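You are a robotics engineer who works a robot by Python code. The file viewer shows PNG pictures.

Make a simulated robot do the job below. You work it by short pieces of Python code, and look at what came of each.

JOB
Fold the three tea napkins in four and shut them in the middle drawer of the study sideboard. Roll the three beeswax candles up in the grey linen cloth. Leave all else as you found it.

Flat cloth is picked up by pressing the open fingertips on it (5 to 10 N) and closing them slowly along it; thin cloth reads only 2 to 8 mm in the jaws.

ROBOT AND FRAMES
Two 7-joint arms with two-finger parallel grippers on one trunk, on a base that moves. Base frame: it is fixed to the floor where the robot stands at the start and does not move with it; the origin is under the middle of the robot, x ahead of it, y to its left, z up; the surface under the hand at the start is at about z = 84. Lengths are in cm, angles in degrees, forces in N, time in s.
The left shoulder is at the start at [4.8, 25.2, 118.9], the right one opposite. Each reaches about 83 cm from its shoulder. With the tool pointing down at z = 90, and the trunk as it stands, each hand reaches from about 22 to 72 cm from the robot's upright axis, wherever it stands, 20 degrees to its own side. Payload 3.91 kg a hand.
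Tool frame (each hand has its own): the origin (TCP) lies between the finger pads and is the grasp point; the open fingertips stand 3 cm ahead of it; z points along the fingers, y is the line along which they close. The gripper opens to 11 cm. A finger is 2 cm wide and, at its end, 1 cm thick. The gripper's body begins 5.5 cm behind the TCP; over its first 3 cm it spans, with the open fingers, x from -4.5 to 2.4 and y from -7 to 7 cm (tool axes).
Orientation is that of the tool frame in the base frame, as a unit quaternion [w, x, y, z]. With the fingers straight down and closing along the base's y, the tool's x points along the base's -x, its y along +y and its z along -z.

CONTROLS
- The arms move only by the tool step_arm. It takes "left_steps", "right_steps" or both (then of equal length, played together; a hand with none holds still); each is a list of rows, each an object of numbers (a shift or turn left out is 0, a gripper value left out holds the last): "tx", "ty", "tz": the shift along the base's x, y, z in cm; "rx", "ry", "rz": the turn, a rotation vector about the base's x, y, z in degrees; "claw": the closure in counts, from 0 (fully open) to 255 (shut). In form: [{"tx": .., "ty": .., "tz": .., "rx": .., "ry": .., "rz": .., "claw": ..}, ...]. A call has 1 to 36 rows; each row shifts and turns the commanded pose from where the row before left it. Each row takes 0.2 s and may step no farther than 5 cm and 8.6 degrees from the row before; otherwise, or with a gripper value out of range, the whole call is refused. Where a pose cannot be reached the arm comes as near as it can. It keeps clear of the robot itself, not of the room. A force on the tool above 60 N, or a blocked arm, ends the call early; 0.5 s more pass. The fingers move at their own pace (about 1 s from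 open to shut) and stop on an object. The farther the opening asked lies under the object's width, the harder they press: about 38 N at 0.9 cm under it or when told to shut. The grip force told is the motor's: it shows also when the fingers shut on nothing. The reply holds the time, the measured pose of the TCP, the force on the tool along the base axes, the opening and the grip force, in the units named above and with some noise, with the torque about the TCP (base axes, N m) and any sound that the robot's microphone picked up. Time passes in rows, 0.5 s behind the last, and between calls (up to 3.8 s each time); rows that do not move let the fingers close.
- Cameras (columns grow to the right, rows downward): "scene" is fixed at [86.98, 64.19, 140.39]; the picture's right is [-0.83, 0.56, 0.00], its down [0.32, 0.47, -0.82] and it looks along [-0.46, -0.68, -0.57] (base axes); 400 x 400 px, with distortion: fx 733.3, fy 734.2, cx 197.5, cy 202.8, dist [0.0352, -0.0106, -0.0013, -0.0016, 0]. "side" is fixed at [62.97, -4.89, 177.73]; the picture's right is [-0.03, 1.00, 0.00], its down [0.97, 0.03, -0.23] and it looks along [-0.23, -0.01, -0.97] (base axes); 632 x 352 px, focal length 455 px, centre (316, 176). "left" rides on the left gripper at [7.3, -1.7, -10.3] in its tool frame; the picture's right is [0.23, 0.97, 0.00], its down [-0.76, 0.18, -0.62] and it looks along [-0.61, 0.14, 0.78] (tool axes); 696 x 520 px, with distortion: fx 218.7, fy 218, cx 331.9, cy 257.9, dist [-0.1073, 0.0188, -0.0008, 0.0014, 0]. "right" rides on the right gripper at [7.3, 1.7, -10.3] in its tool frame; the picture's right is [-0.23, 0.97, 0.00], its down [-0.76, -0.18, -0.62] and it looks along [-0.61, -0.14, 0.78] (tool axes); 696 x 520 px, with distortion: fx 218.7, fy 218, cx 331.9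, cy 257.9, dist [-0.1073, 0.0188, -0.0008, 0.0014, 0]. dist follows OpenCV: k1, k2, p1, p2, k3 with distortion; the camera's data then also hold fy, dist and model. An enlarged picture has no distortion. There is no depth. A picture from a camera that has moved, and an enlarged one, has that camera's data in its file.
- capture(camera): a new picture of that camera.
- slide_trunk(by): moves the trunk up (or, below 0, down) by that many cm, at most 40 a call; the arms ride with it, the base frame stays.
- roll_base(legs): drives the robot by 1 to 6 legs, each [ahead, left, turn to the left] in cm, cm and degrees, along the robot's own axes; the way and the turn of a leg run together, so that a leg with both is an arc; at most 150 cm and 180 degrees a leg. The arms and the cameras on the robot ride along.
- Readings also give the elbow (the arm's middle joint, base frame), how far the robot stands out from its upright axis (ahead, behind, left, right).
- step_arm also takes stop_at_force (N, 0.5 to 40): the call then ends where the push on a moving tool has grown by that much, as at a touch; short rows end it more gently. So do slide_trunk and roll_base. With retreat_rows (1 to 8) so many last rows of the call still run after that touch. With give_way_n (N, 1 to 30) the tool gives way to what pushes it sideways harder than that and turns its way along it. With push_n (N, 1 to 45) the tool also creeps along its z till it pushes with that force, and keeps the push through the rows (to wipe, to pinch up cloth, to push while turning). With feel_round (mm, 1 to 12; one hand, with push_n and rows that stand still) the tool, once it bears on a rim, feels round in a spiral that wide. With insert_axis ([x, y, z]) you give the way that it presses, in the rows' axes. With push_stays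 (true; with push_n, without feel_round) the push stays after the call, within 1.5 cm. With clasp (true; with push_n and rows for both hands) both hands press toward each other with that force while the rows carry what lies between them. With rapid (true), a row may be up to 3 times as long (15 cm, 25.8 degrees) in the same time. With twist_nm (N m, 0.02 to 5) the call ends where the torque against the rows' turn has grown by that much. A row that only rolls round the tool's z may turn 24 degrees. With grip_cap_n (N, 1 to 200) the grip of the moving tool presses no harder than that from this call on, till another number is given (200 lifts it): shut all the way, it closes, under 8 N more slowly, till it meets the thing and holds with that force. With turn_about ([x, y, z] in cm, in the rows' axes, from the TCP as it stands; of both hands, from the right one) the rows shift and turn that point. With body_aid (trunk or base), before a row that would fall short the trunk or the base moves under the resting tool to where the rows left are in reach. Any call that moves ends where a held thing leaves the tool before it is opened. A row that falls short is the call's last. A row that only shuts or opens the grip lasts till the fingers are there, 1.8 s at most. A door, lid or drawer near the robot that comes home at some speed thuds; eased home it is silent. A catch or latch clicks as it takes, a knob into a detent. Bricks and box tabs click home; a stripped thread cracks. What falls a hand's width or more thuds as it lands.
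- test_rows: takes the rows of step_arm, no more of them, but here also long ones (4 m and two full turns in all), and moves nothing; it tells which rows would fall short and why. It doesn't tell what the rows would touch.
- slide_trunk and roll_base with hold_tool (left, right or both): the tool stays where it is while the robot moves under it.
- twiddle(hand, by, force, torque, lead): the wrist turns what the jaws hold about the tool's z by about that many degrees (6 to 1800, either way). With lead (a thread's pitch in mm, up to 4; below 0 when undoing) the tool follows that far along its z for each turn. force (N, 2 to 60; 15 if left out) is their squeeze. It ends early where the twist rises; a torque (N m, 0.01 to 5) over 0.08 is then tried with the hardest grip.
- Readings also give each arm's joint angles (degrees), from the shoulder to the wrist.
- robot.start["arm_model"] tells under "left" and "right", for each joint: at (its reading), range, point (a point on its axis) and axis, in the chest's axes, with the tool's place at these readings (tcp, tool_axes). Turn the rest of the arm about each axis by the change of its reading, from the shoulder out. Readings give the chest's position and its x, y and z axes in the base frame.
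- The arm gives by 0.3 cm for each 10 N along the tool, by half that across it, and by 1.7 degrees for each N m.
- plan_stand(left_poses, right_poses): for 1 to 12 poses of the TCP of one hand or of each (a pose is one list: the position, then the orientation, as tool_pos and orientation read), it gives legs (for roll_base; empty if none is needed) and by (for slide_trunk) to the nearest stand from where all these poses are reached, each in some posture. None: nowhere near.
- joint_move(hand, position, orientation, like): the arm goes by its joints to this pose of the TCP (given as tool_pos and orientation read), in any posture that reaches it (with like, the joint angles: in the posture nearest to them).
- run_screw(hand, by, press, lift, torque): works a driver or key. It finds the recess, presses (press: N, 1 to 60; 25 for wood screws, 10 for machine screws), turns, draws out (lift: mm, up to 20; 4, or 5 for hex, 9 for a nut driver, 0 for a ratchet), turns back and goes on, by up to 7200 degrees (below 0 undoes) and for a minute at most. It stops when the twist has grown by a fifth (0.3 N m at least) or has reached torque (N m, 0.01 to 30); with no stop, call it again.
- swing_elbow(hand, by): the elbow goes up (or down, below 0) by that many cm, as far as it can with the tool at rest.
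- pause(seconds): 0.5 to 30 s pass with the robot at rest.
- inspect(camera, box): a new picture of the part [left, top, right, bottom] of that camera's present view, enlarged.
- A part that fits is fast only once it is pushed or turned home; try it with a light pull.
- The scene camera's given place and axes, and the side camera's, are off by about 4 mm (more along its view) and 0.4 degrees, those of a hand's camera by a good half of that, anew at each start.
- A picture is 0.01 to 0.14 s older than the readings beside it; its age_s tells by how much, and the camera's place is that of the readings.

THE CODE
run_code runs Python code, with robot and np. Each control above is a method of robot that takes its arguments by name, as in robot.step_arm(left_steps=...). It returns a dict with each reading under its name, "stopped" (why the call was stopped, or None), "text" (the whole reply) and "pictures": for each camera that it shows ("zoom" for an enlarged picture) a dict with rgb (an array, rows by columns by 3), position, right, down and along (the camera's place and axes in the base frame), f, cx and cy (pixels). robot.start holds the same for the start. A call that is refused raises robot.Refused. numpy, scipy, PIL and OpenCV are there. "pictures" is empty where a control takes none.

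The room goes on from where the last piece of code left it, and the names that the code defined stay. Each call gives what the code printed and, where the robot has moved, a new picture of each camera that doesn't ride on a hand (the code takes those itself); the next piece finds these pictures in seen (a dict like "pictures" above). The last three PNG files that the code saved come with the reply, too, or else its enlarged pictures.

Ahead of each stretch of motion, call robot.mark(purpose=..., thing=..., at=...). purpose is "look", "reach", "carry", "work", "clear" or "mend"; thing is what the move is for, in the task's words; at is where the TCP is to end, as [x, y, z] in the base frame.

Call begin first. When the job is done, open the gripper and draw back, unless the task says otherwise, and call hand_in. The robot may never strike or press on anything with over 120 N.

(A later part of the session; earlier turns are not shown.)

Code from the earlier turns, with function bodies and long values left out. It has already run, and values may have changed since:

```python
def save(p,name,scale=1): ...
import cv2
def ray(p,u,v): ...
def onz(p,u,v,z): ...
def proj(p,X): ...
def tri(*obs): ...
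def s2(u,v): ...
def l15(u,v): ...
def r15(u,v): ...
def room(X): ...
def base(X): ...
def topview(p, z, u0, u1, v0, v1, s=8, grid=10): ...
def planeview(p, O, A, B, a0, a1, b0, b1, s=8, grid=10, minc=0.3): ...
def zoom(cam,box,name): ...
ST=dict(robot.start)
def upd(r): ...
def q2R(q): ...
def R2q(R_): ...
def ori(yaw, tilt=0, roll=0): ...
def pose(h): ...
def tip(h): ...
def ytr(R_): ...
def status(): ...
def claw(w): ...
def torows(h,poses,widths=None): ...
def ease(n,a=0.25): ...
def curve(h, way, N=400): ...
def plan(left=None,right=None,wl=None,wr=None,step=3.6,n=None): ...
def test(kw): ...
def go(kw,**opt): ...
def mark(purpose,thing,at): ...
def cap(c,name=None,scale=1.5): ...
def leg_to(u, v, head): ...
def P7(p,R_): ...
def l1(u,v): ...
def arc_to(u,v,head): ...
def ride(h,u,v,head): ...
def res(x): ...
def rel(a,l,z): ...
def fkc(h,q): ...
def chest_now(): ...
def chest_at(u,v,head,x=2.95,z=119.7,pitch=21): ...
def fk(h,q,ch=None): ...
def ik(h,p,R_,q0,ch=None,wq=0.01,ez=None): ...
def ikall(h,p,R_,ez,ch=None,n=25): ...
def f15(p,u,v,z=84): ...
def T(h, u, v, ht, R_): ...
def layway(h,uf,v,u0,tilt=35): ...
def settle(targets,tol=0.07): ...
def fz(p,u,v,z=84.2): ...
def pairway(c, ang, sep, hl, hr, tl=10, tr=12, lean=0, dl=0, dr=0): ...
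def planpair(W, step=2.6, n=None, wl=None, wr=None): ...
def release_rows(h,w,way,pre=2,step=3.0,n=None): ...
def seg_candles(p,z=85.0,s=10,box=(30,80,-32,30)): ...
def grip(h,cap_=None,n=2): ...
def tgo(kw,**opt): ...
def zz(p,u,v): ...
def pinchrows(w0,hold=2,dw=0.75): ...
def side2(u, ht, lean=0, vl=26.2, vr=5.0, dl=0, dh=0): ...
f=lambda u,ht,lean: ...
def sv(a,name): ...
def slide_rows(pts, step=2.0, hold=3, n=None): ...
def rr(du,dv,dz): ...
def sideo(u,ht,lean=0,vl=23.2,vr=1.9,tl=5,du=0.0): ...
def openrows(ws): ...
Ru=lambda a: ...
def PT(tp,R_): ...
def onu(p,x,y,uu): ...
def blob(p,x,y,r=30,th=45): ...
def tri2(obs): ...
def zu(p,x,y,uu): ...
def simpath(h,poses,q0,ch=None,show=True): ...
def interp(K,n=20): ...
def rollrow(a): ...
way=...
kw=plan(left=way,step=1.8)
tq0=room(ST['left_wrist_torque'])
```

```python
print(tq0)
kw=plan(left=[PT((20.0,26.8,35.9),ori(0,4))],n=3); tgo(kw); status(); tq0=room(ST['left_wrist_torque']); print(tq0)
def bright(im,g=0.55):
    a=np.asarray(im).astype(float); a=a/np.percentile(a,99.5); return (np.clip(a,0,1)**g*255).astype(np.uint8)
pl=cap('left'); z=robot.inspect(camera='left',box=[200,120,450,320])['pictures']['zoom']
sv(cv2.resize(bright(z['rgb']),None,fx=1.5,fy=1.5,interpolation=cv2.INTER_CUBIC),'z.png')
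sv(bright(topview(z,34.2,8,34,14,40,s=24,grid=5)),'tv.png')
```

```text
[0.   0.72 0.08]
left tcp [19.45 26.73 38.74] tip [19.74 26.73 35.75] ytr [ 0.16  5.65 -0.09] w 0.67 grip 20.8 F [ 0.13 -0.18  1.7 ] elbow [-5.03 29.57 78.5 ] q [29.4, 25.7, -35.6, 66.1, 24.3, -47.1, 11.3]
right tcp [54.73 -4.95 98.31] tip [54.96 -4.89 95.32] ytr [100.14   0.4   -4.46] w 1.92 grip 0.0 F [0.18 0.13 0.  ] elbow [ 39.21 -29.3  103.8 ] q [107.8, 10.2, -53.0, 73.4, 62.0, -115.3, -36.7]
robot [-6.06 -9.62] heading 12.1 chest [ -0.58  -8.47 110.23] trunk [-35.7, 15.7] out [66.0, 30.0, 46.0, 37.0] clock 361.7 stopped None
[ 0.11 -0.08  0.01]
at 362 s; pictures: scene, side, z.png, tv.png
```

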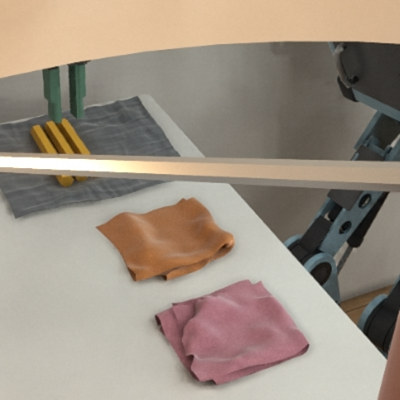

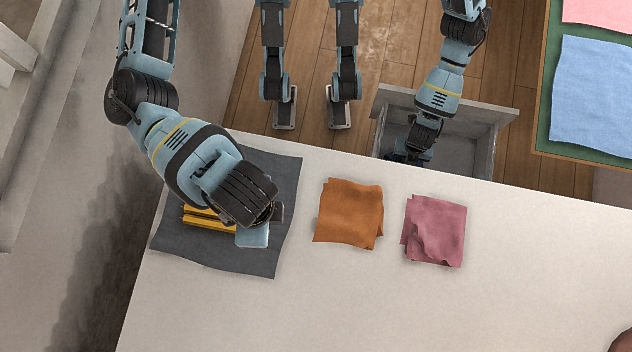

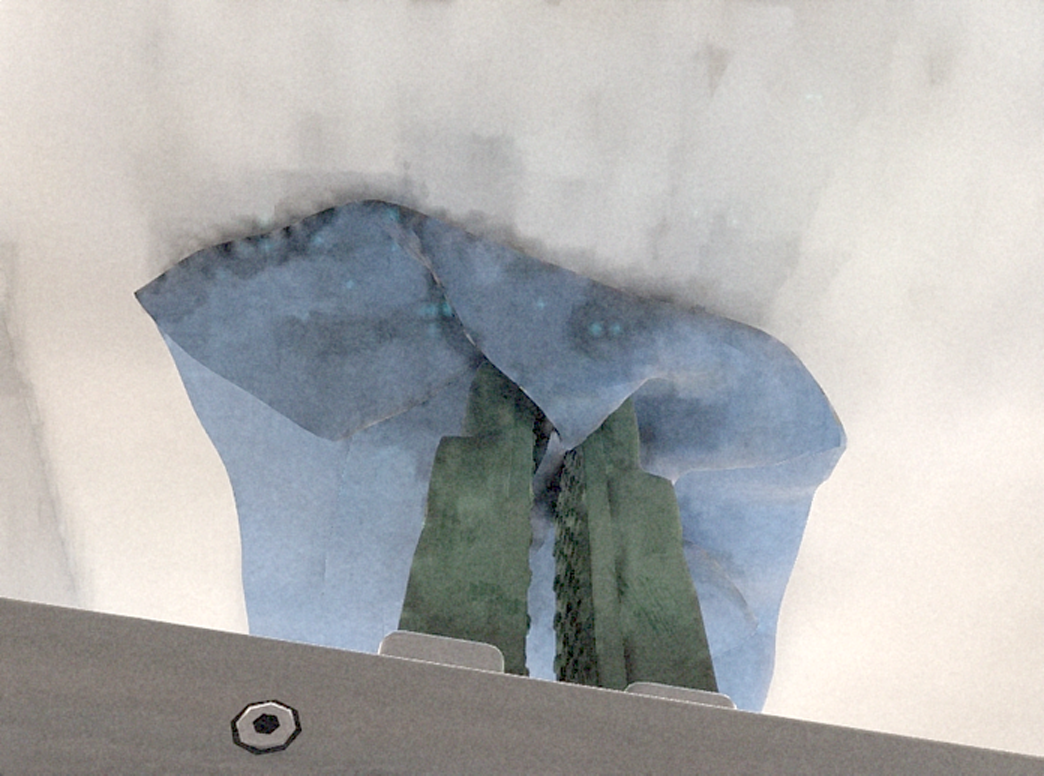

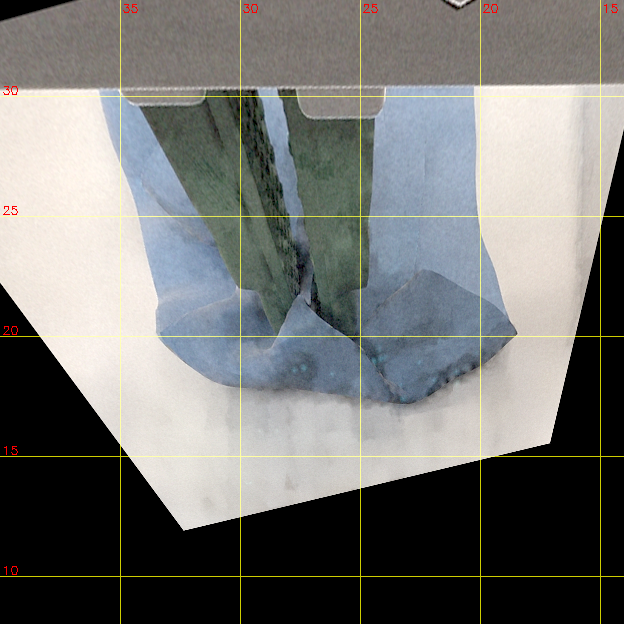

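```python
def campose(p,tcp,R_,h='left'):
    p0,R0_=pose(h); q=dict(p); D=R_*R0_.inv()
    q['position']=base(np.array(tcp)+D.apply(room(p['position'])-p0))
    for k in('right','down','along'): q[k]=base(D.apply(room(p[k])))
    return q
pprev=campose(pl,[19.19,26.85,38.75],ori(-0.11,13.62,-0.17))
for xy in ((375,415),(425,419),(333,288),(415,243),(615,350),(570,452),(365,350),(405,385)):
    print(xy,f15(pprev,*xy,34.1).round(1),f15(pprev,*xy,35.5).round(1))
z=zoom('side',[375,130,455,180],'z.png'); sv(cv2.resize(bright(z['rgb'],0.4),None,fx=1.5,fy=1.5),'z.png')
```

```text
(375, 415) [32.1 19.9 34.1] [29.6 20.4 35.5]
(425, 419) [31.4 23.7 34.1] [29.  23.8 35.5]
(333, 288) [20.6 18.6 34.1] [19.4 19.3 35.5]
(415, 243) [17.3 22.6 34.1] [16.5 22.9 35.5]
(615, 350) [20.9 33.6 34.1] [19.7 32.7 35.5]
(570, 452) [32.9 35.9 34.1] [30.4 34.8 35.5]
(365, 350) [24.8 19.8 34.1] [23.2 20.4 35.5]
(405, 385) [27.5 22.2 34.1] [25.6 22.5 35.5]
at 362 s; pictures: z.png
```

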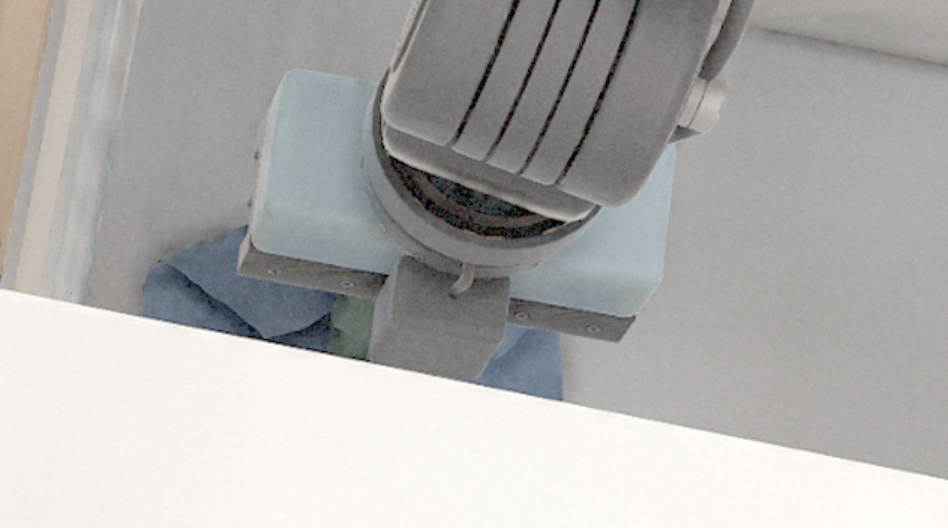

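```python
mark('work','blue tea napkin',PT((24.5,26.8,34.3),ori(0,13))[0])
kw=plan(left=[PT((22,26.9,36.9),ori(0,10)),PT((24.5,27.0,36.3),ori(0,15))],n=6); tgo(kw); status(); tq0=room(ST['left_wrist_torque'])
def lookl(name='z.png',box=[200,120,450,320],tv=(12,38,14,40)):
    z=robot.inspect(camera='left',box=box)['pictures']['zoom']
    sv(cv2.resize(bright(z['rgb']),None,fx=1.5,fy=1.5,interpolation=cv2.INTER_CUBIC),name)
    sv(bright(topview(z,34.2,*tv,s=24,grid=5)),'tv.png'); return z
z=lookl()
```

```text
left tcp [23.76 27.02 39.14] tip [24.54 27.03 36.24] ytr [ 0.07 14.98  0.15] w 0.63 grip 20.1 F [-0.65 -0.32  0.  ] elbow [-3.92 28.96 78.21] q [31.1, 24.1, -34.4, 63.4, 21.9, -38.0, 10.9]
right tcp [54.72 -4.96 98.32] tip [54.95 -4.89 95.33] ytr [100.14   0.4   -4.46] w 1.92 grip 0.0 F [0.18 0.13 0.1 ] elbow [ 39.21 -29.3  103.8 ] q [107.8, 10.2, -53.0, 73.4, 62.0, -115.3, -36.7]
robot [-6.06 -9.62] heading 12.1 chest [ -0.59  -8.47 110.24] trunk [-35.7, 15.7] out [66.0, 30.0, 45.0, 37.0] clock 363.5 stopped None
at 364 s; pictures: scene, side, z.png, tv.png
```

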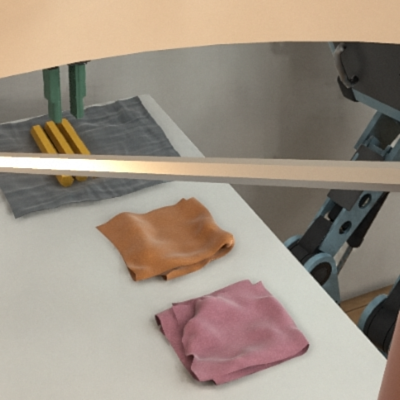

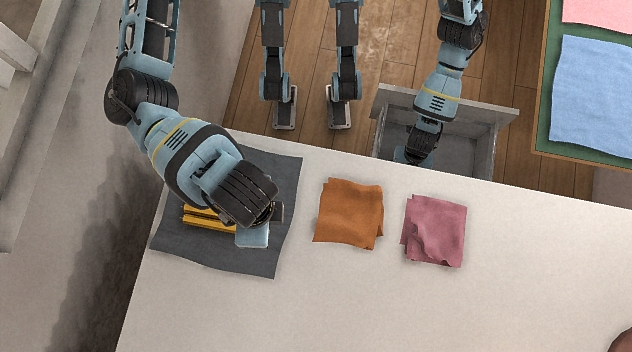

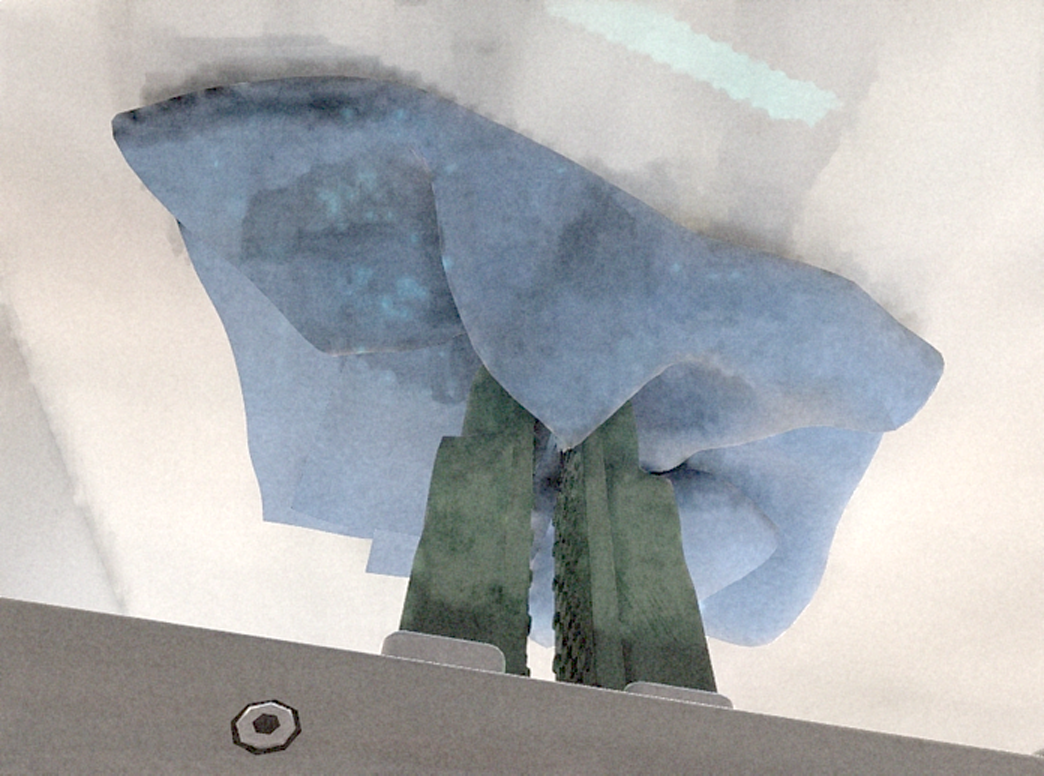

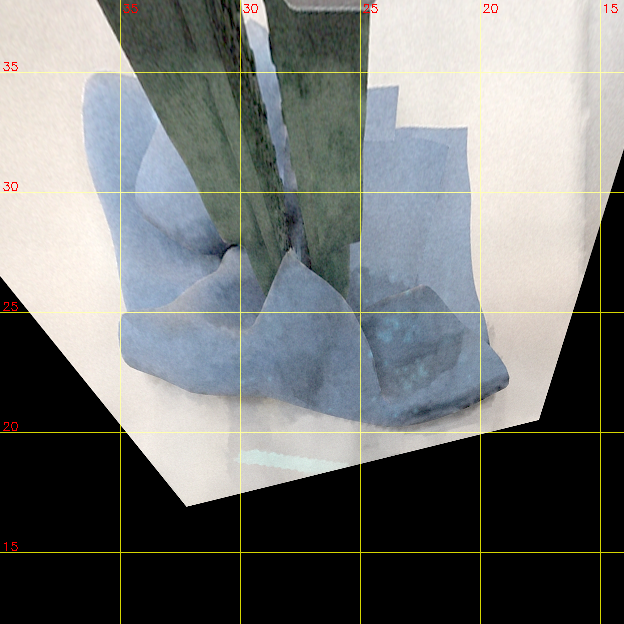

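```python
kw=plan(left=[PT((25.6,27.6,35.0),ori(0,15))],n=3); tgo(kw)
r=go(dict(left_steps=[dict(tx=0.)]*4+[dict(claw=claw(w)) for w in (1.5,2.4,3.3,4.2)]),push_n=8)
status(); print(room(ST['left_wrist_torque'])-tq0)
z=lookl()
```

```text
left tcp [24.96 27.6  38.4 ] tip [25.75 27.61 35.51] ytr [ 0.19 15.34  0.05] w 4.11 grip 0.0 F [-0.91  0.55  9.5 ] elbow [-2.29 28.54 78.08] q [34.0, 22.9, -35.0, 58.1, 24.3, -35.7, 8.3]
right tcp [54.65 -4.99 98.32] tip [54.87 -4.93 95.33] ytr [100.14   0.4   -4.46] w 1.92 grip 0.0 F [0.1  0.02 0.2 ] elbow [ 39.21 -29.3  103.8 ] q [107.8, 10.2, -53.0, 73.4, 62.0, -115.3, -36.7]
robot [-6.06 -9.62] heading 12.1 chest [ -0.64  -8.53 110.26] trunk [-35.7, 15.7] out [66.0, 30.0, 44.0, 37.0] clock 367.3 stopped None
[-0.09  0.05 -0.02]
at 367 s; pictures: scene, side, z.png, tv.png
```

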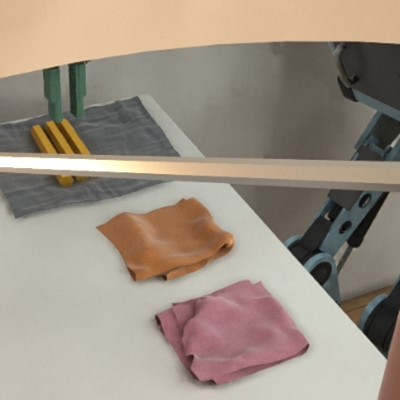

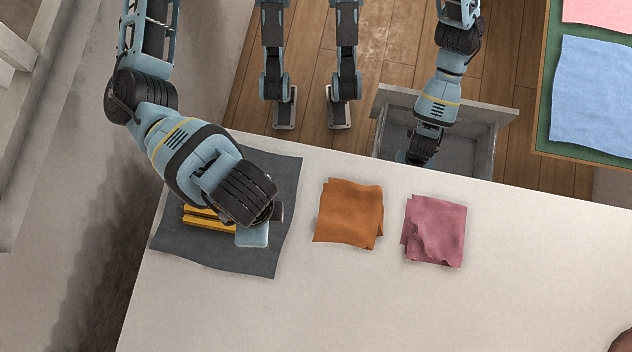

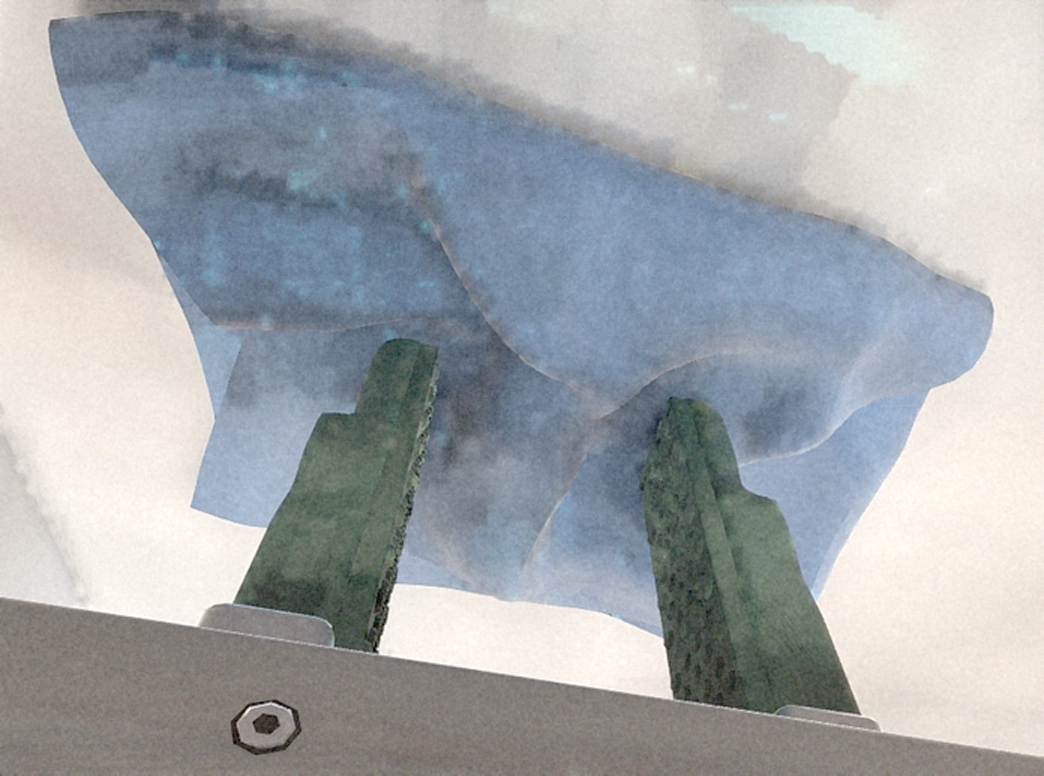

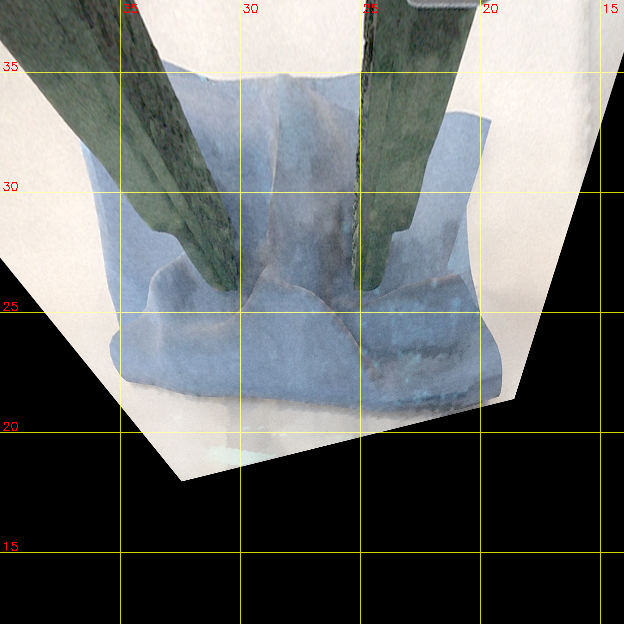

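```python
r=go(dict(left_steps=[dict(claw=claw(w)) for w in (5.1,6.0,6.8,7.5)]),push_n=8)
status(); print(room(ST['left_wrist_torque'])-tq0)
def lookl(name='z.png',box=[170,80,490,330],tv=(12,38,14,40),zf=35.3):
    z=robot.inspect(camera='left',box=box)['pictures']['zoom']
    sv(cv2.resize(bright(z['rgb'],0.7),None,fx=1.5,fy=1.5,interpolation=cv2.INTER_CUBIC),name)
    sv(bright(topview(z,zf,*tv,s=24,grid=5),0.7),'tv.png'); return z
z=lookl()
```

```text
left tcp [24.93 27.62 38.38] tip [25.72 27.62 35.49] ytr [-0.28 15.34  0.12] w 7.44 grip 0.1 F [-0.48 -1.3   9.  ] elbow [-2.23 28.65 78.2 ] q [34.0, 23.0, -35.1, 58.1, 24.6, -35.7, 7.9]
right tcp [54.67 -4.99 98.3 ] tip [54.89 -4.92 95.31] ytr [100.14   0.4   -4.46] w 1.92 grip 0.0 F [0.18 0.13 0.  ] elbow [ 39.21 -29.3  103.8 ] q [107.8, 10.2, -53.0, 73.4, 62.0, -115.3, -36.7]
robot [-6.06 -9.63] heading 12.1 chest [ -0.63  -8.52 110.26] trunk [-35.7, 15.7] out [66.0, 30.0, 44.0, 37.0] clock 368.5 stopped None
[-0.02  0.07  0.05]
at 369 s; pictures: scene, side, z.png, tv.png
```

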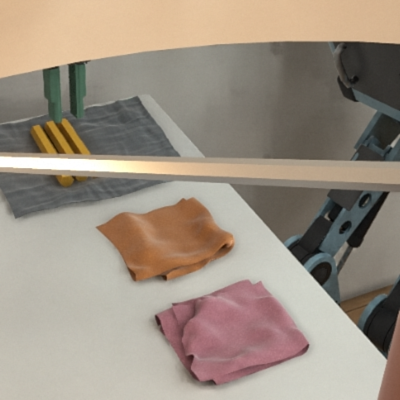

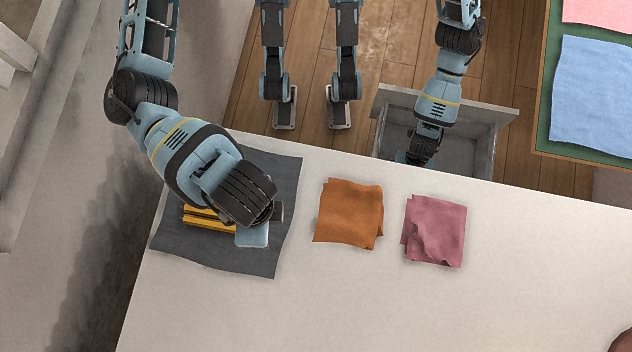

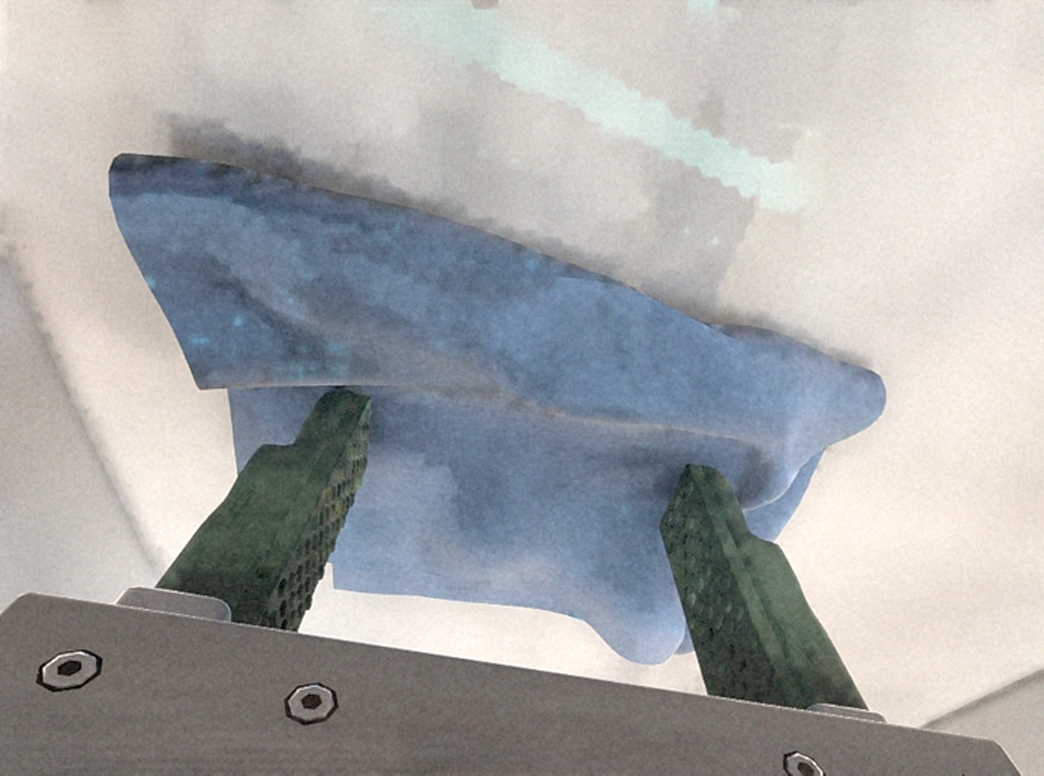

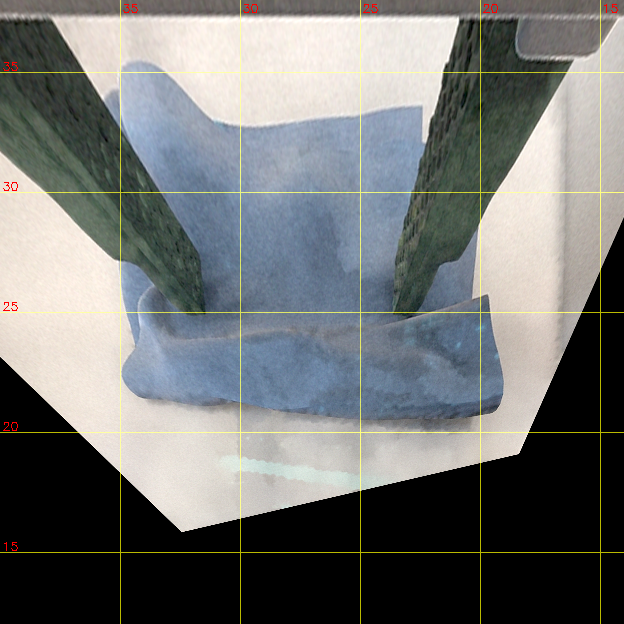

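```python
mark('carry','blue tea napkin',PT((33.7,27.0,35.5),ori(0,15))[0])
rows=slide_rows([(8,-0.5)],step=1.6,hold=0); test(dict(left_steps=rows))
r=go(dict(left_steps=rows),push_n=6); status()
mark('clear','blue tea napkin',PT((28,26.5,44),ori(0,15))[0])
kw=plan(left=[PT(tip('left')+[-0.3,0,3.2],ori(0,15)),PT((29.5,26.5,43),ori(0,17))],step=2.5); tgo(kw); status()
z=lookl(box=[190,90,470,310],tv=(20,46,14,40))
```

```text
every row is in reach
left tcp [32.82 27.18 38.45] tip [33.6  27.19 35.55] ytr [-0.06 14.97  0.29] w 7.47 grip 0.0 F [-2.1  -0.78  8.7 ] elbow [ 6.43 25.61 78.89] q [48.3, 14.5, -36.5, 38.3, 29.4, -34.0, 0.4]
right tcp [54.65 -4.97 98.31] tip [54.88 -4.91 95.32] ytr [100.14   0.4   -4.46] w 1.92 grip 0.1 F [0.18 0.13 0.1 ] elbow [ 39.19 -29.23 103.79] q [107.8, 10.2, -53.1, 73.4, 62.0, -115.3, -36.7]
robot [-6.07 -9.63] heading 12.1 chest [ -0.63  -8.52 110.26] trunk [-35.7, 15.7] out [66.0, 30.0, 39.0, 37.0] clock 370.4 stopped None
left tcp [28.58 26.47 45.78] tip [29.45 26.47 42.91] ytr [ 0.18 16.84  0.07] w 7.47 grip 0.0 F [-0.41  0.03  0.  ] elbow [-3.6  30.63 78.91] q [32.4, 27.0, -32.9, 77.1, 21.5, -49.5, 14.3]
right tcp [54.73 -4.96 98.29] tip [54.96 -4.9  95.3 ] ytr [100.14   0.4   -4.46] w 1.92 grip 0.1 F [0.16 0.23 0.2 ] elbow [ 39.21 -29.31 103.81] q [107.8, 10.2, -53.0, 73.4, 62.0, -115.3, -36.7]
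robot [-6.06 -9.62] heading 12.1 chest [ -0.59  -8.47 110.27] trunk [-35.7, 15.8] out [66.0, 30.0, 47.0, 37.0] clock 371.9 stopped None
at 372 s; pictures: scene, side, z.png, tv.png
```

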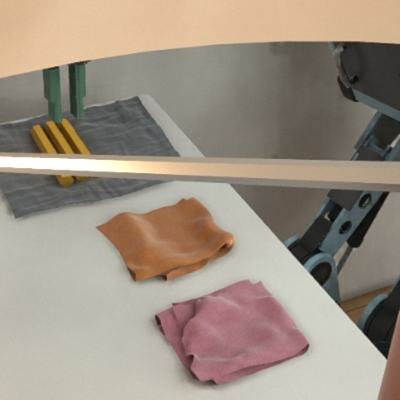

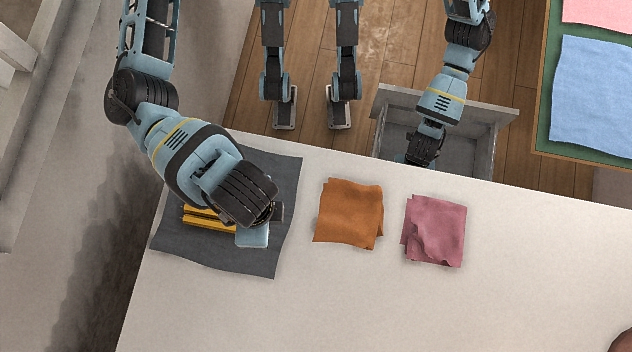

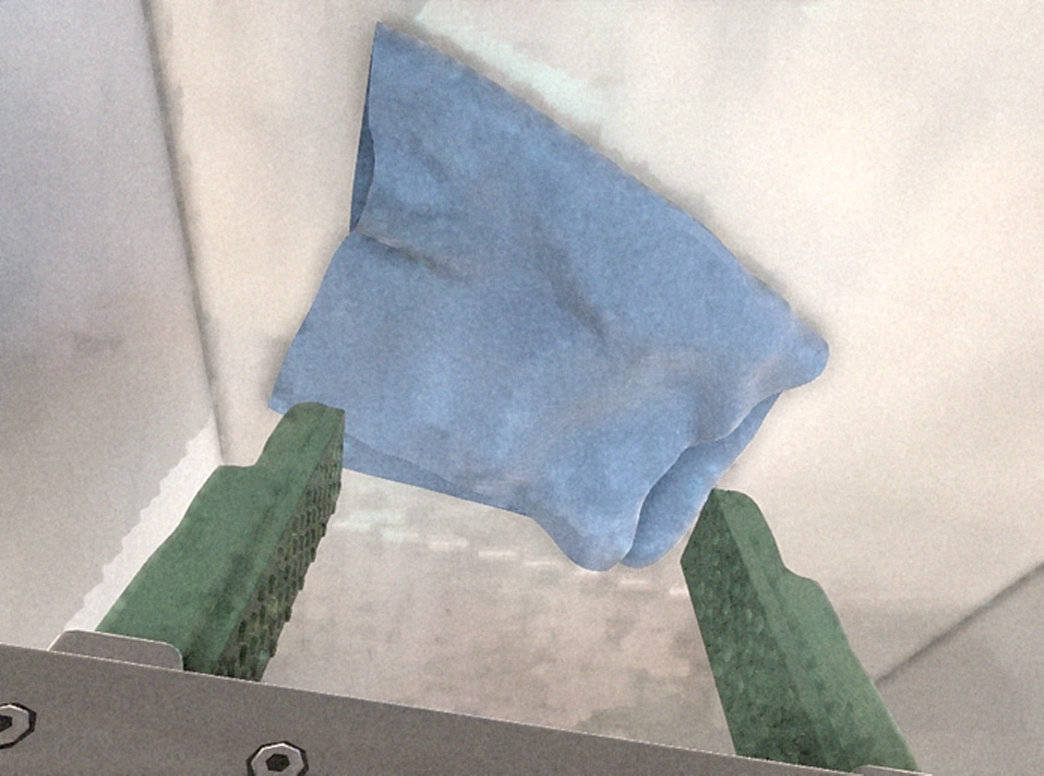

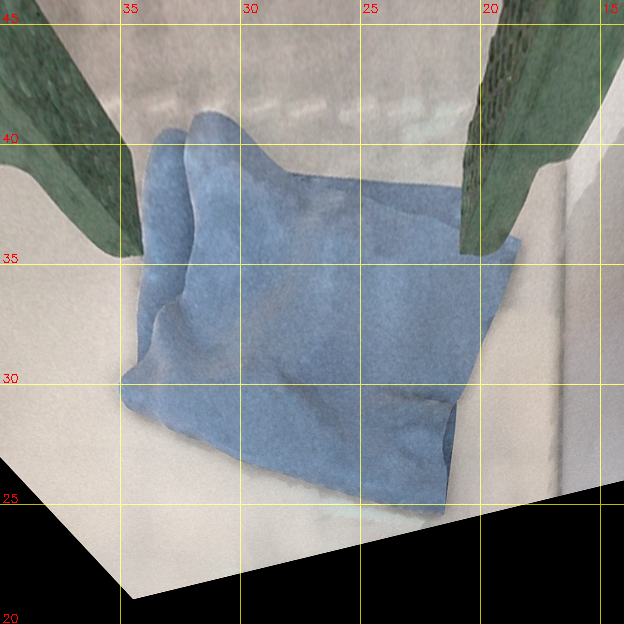

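```python
mark('reach','pink tea napkin',T('left',44,28.5,0,ori(0,8))[0])
r=upd(robot.slide_trunk(by=9)); print(room(ST['left_elbow']),tip('left'))
way=[PT((26,25.5,64),ori(0,14)),PT((26.5,26,82),ori(0,9)),T('left',33,27.5,7.5,ori(0,8)),T('left',43.3,28.5,5,ori(0,8))]
o=simpath('left',interp([pose('left')]+way,14),ST['left_joint angles'])
kw=plan(left=way,wl=5.6,step=4.0); print(len(kw['left_steps']))
tgo(kw); status()
pl=cap('left','l.png'); sv(topview(pl,84.4,34,60,15,41,s=24,grid=5),'tv.png')
```

```text
[-3.91 27.84 87.79] [29.37 26.37 51.68]
[ 24.  29. -33.  81.  23. -54.  15.] 0.0 [-5.6 31.  89. ]
[ 22.  37. -35. 100.  26. -66.  24.] 0.0 [-7.5 35.1 91.5]
[ 25.  42. -30. 116.  33. -84.  27.] 0.0 [-6.8 37.8 93.5]
[  32.   42.  -23.  126.   43. -103.   29.] 0.0 [-3.5 38.7 94.5]
[  45.   40.  -22.  124.   50. -114.   30.] 0.0 [ 1.9 39.  96.2]
[  57.   40.  -28.  114.   53. -113.   29.] 0.0 [ 6.3 39.5 98.9]
[  65.   37.  -35.  100.   52. -107.   25.] 0.0 [ 10.1  38.6 100.8]
[  69.   34.  -39.   91.   51. -103.   22.] 0.0 [ 12.2  37.5 101.3]
17
left tcp [42.95 28.54 91.85] tip [43.37 28.55 88.88] ytr [-0.21  7.92  0.25] w 5.59 grip 0.0 F [-0.05 -0.31 -0.2 ] elbow [ 12.2   39.42 104.  ] q [74.6, 38.3, -48.6, 91.1, 57.6, -98.2, 25.2]
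right tcp [ 54.7   -4.95 107.31] tip [ 54.93  -4.89 104.32] ytr [100.06   0.4   -4.46] w 1.92 grip 0.0 F [0.26 0.25 0.  ] elbow [ 36.59 -27.64 112.99] q [97.8, 6.2, -48.4, 65.8, 54.6, -115.3, -43.2]
robot [-6.06 -9.62] heading 12.1 chest [ -2.97  -8.97 119.53] trunk [-44.7, 6.8] out [66.0, 28.0, 52.0, 35.0] clock 377.4 stopped None
at 377 s; pictures: scene, side, l.png, tv.png
```

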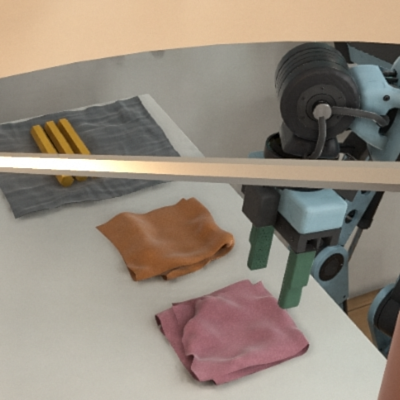

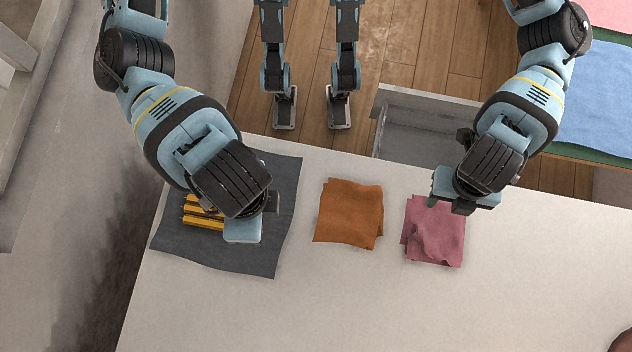

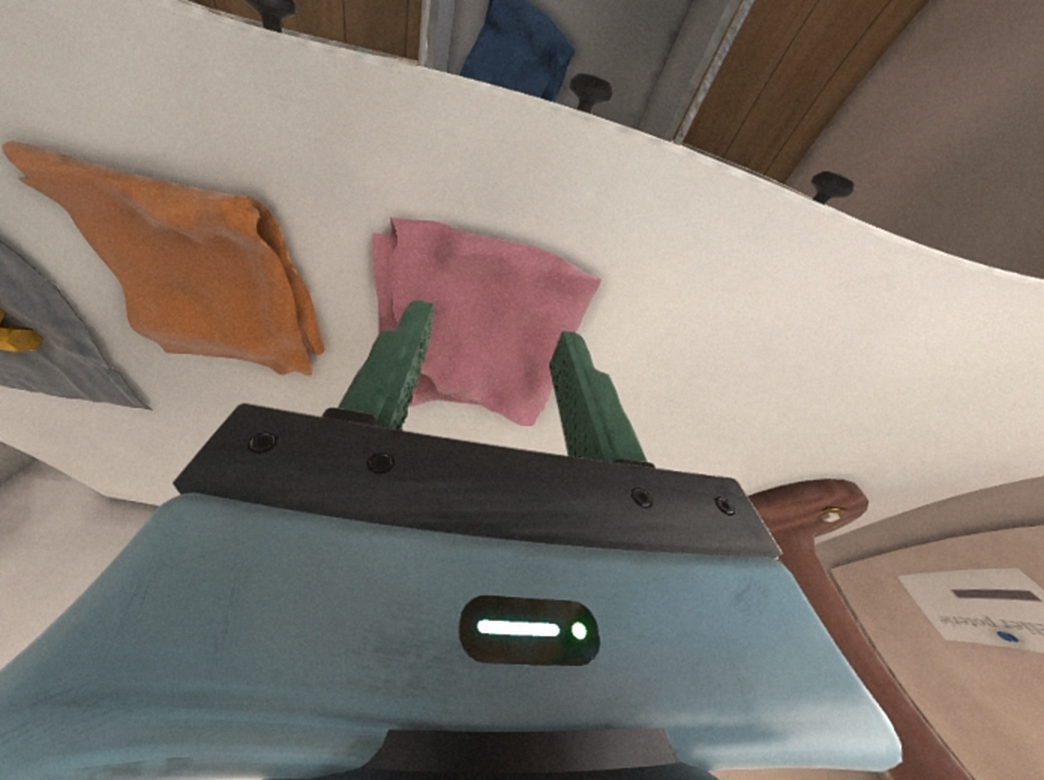

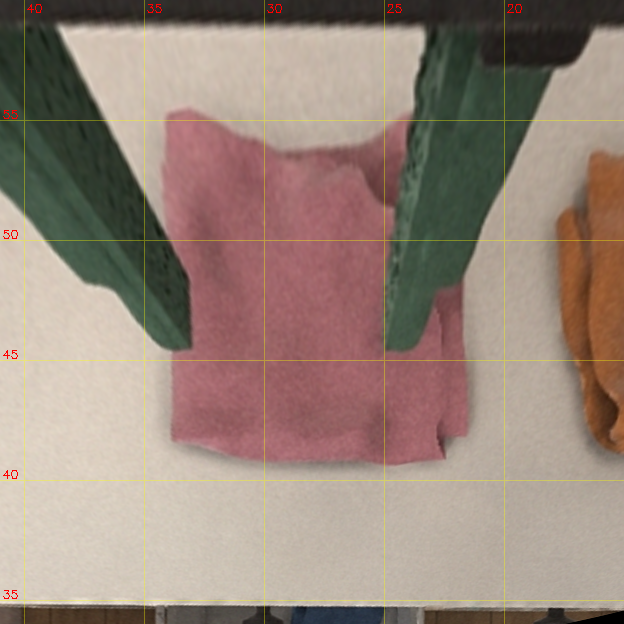

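```python
tq0=room(ST['left_wrist_torque']); print('zero',tq0)
kw=plan(left=[T('left',43.2,28.0,1.2,Ru(0.2)*ori(0,6))],n=3); tgo(kw)
r=go(dict(left_steps=[dict(tx=0.)]*4),push_n=12)
status(); print(room(ST['left_wrist_torque'])-tq0); pl=cap('left','l.png')
```

```text
zero [ 0.03 -0.02  0.  ]
left tcp [43.01 27.97 86.81] tip [43.34 27.99 83.83] ytr [0.02 6.18 0.43] w 5.59 grip 0.1 F [-2.36 -0.42 14.9 ] elbow [ 12.12  38.19 102.1 ] q [71.3, 36.0, -50.5, 86.5, 54.7, -94.1, 24.0]
right tcp [ 54.61  -5.03 107.31] tip [ 54.84  -4.96 104.32] ytr [100.06   0.4   -4.46] w 1.92 grip 0.1 F [0.24 0.35 0.  ] elbow [ 36.59 -27.64 112.99] q [97.7, 6.3, -48.4, 65.8, 54.5, -115.2, -43.2]
robot [-6.06 -9.62] heading 12.1 chest [ -3.12  -9.05 119.55] trunk [-44.7, 6.8] out [66.0, 28.0, 51.0, 35.0] clock 379.6 stopped None
[0.07 0.2  0.01]
at 380 s; pictures: scene, side, l.png
```

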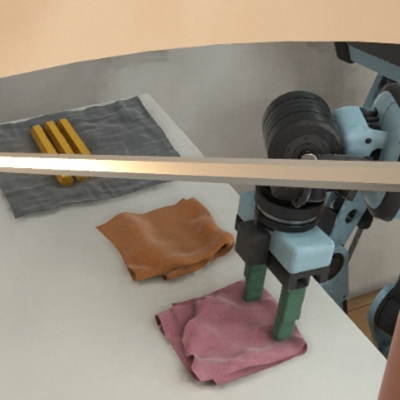

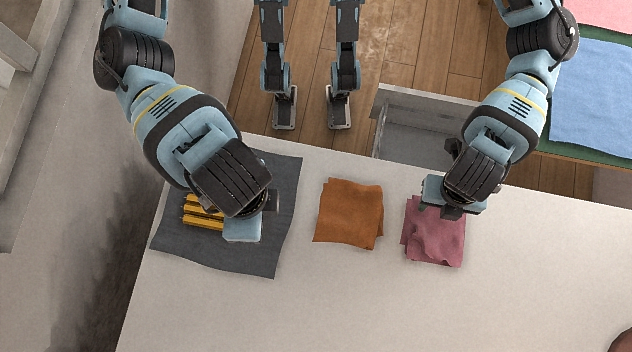

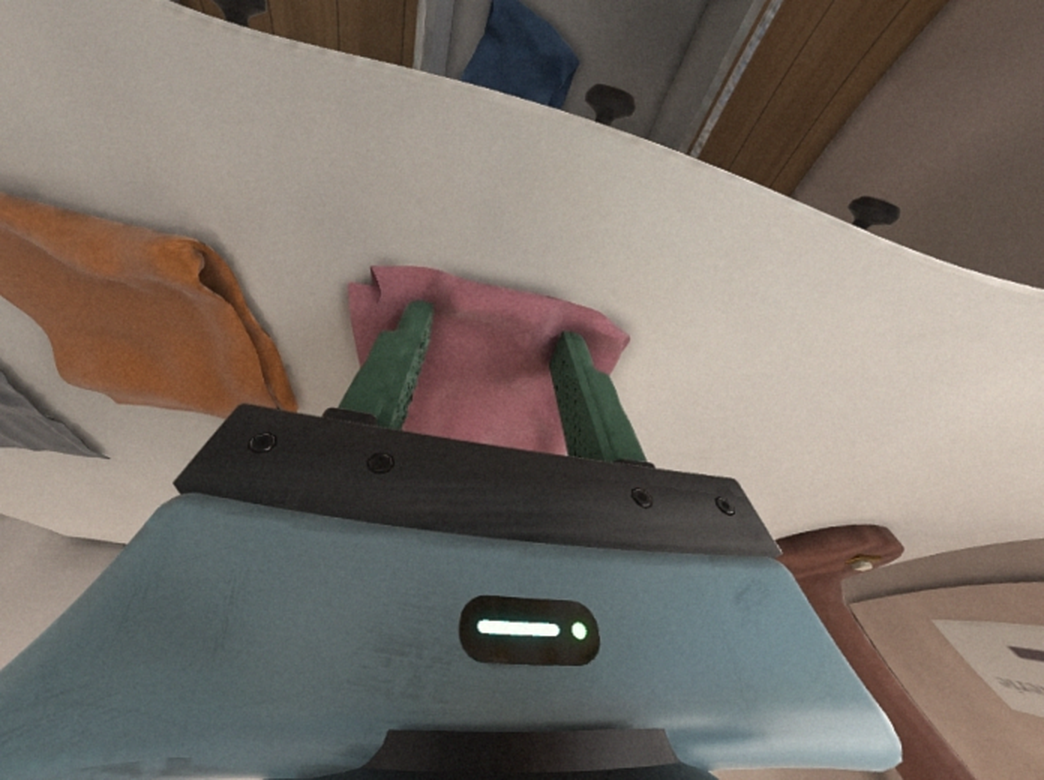

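```python
r=go(dict(left_steps=[rollrow(-0.15)]+pinchrows(5.6,hold=0,dw=0.65)),push_n=12)
print(ST['left_width'],ST['left_grasp_force']); pl=cap('left','l0.png')
mark('carry','pink tea napkin',PT((19.5,42,35.5),ori(0,6))[0])
kw=plan(left=[T('left',43.2,28,3,ori(0,7)),T('left',41.5,28,7,ori(0,10))],step=2.2); tgo(kw)
status(); pl=cap('left','l.png'); z=zoom('scene',[170,220,350,400],'z.png')
```

```text
0.37 21.2
left tcp [40.9  27.86 93.08] tip [41.4  27.85 90.12] ytr [ 0.03  9.56 -0.08] w 0.3 grip 38.2 F [ 0.04 -0.81 -0.2 ] elbow [ 10.73  40.28 103.6 ] q [72.1, 40.8, -46.1, 98.6, 57.9, -99.6, 28.8]
right tcp [ 54.75  -4.94 107.34] tip [ 54.98  -4.88 104.35] ytr [100.06   0.4   -4.46] w 1.92 grip 0.1 F [-0.03  0.2  -0.1 ] elbow [ 36.59 -27.64 112.99] q [97.9, 6.2, -48.4, 65.7, 54.5, -115.3, -43.3]
robot [-6.06 -9.62] heading 12.1 chest [ -3.01  -8.98 119.5 ] trunk [-44.6, 6.8] out [66.0, 28.0, 54.0, 34.0] clock 383.9 stopped None
at 384 s; pictures: scene, side, l0.png, l.png, z.png
```

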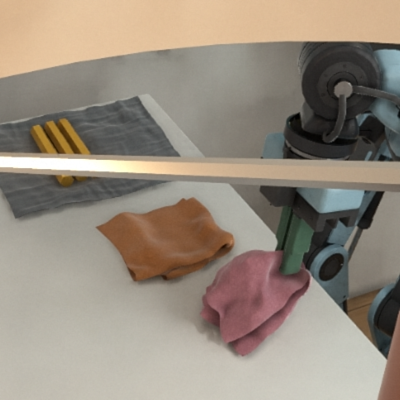

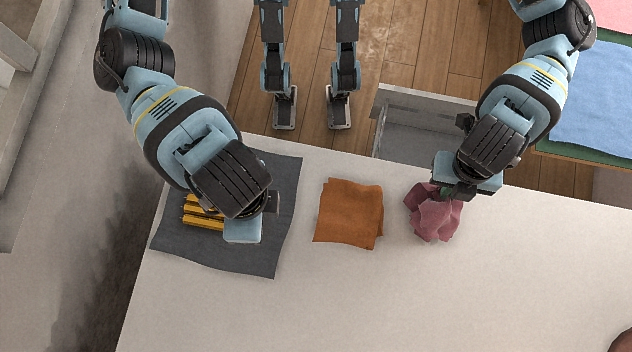

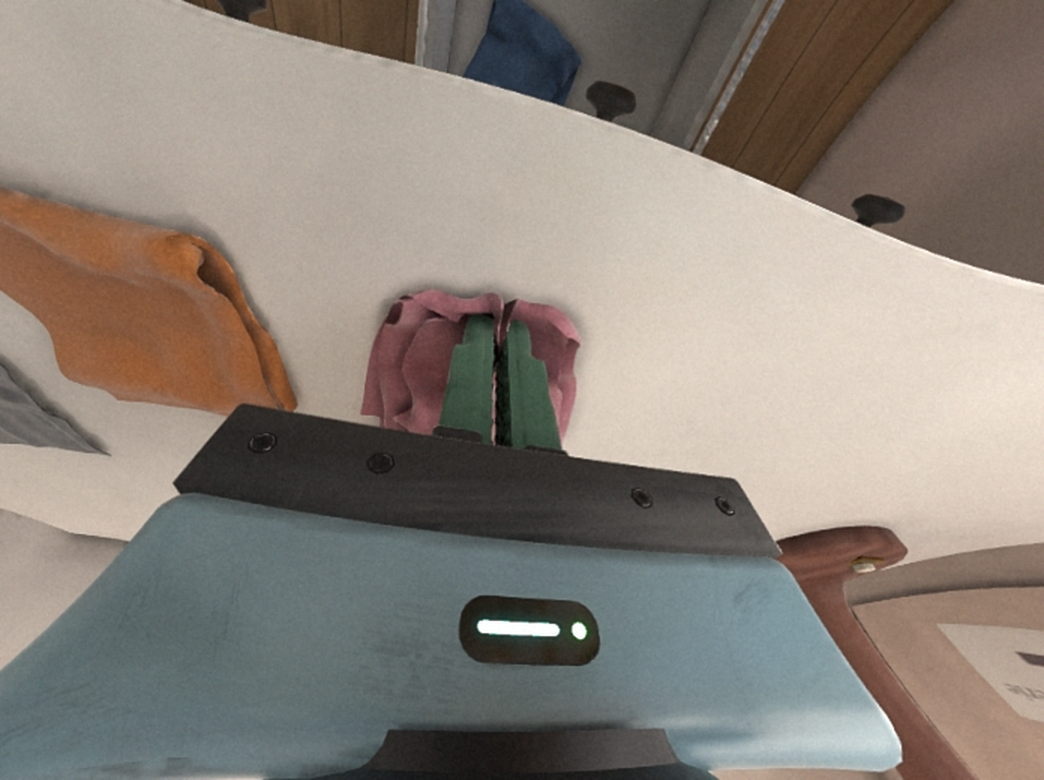

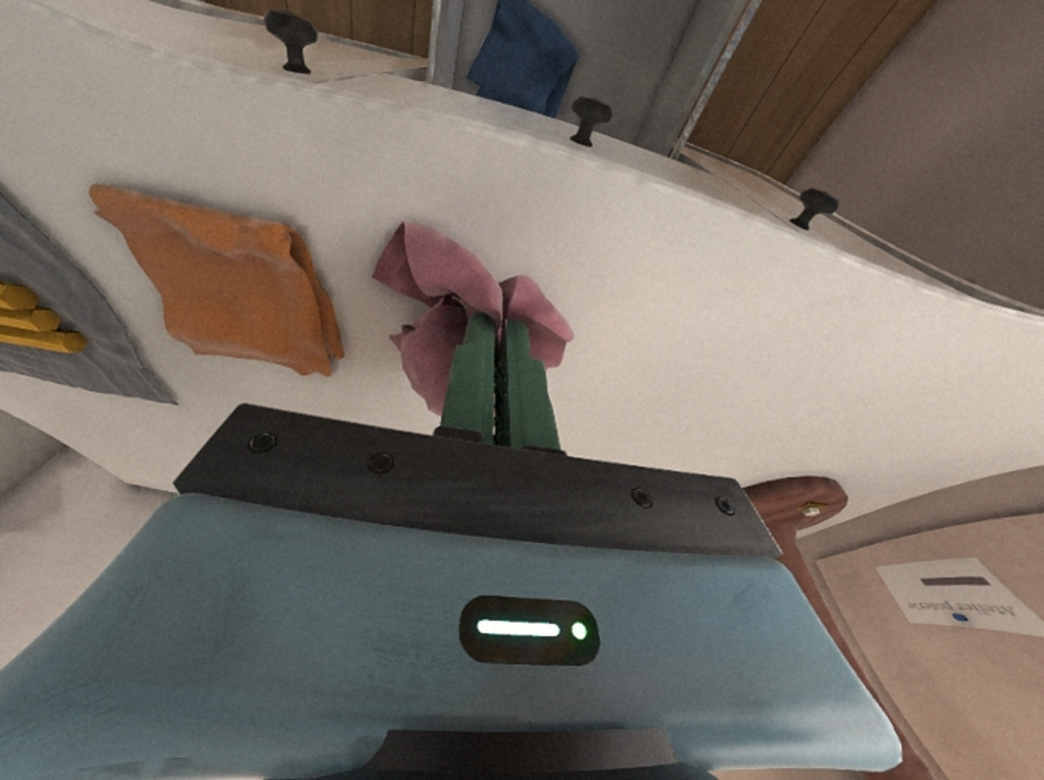

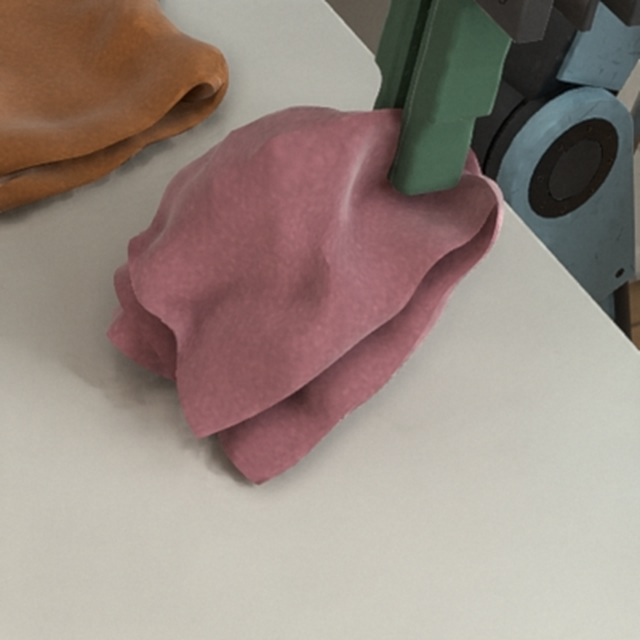

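```python
way=[PT((36,28,95),ori(0,10)),PT((26,27,94),ori(0,6)),PT((21.5,26,84),ori(0,3)),PT((21,26,70),ori(0,6)),PT((21.5,27,59),ori(0,10))]
o=simpath('left',interp([pose('left')]+way,20),ST['left_joint angles'])
kw=plan(left=way,step=3.2); print(len(kw['left_steps'])); test(kw)
```

```text
[  73.   43.  -46.  102.   60. -101.   30.] 0.0 [ 10.4  41.1 104.5]
[  74.   47.  -45.  109.   65. -103.   34.] 0.0 [  8.9  42.8 105.9]
[  72.   52.  -45.  117.   68. -104.   38.] 0.0 [  6.2  44.4 106.5]
[  68.   59.  -44.  127.   72. -103.   44.] 0.0 [  2.6  46.1 107.4]
[  63.   63.  -44.  133.   72. -101.   47.] 0.0 [  0.2  46.8 107.7]
[ 55.  64. -47. 134.  65. -95.  47.] 0.0 [ -2.1  46.7 106.3]
[ 48.  64. -52. 130.  56. -87.  46.] 0.0 [ -3.5  46.1 104.5]
[ 42.  61. -56. 123.  45. -77.  44.] 0.0 [ -4.4  44.9 102.1]
[ 38.  57. -59. 113.  38. -68.  42.] 0.0 [-4.8 43.4 99.6]
[ 36.  53. -61. 103.  34. -60.  41.] 0.0 [-4.9 41.8 97.5]
[ 35.  50. -62.  98.  32. -55.  40.] 0.0 [-4.8 41.  96.6]
22
every row is in reach
at 384 s; pictures: scene, side
```

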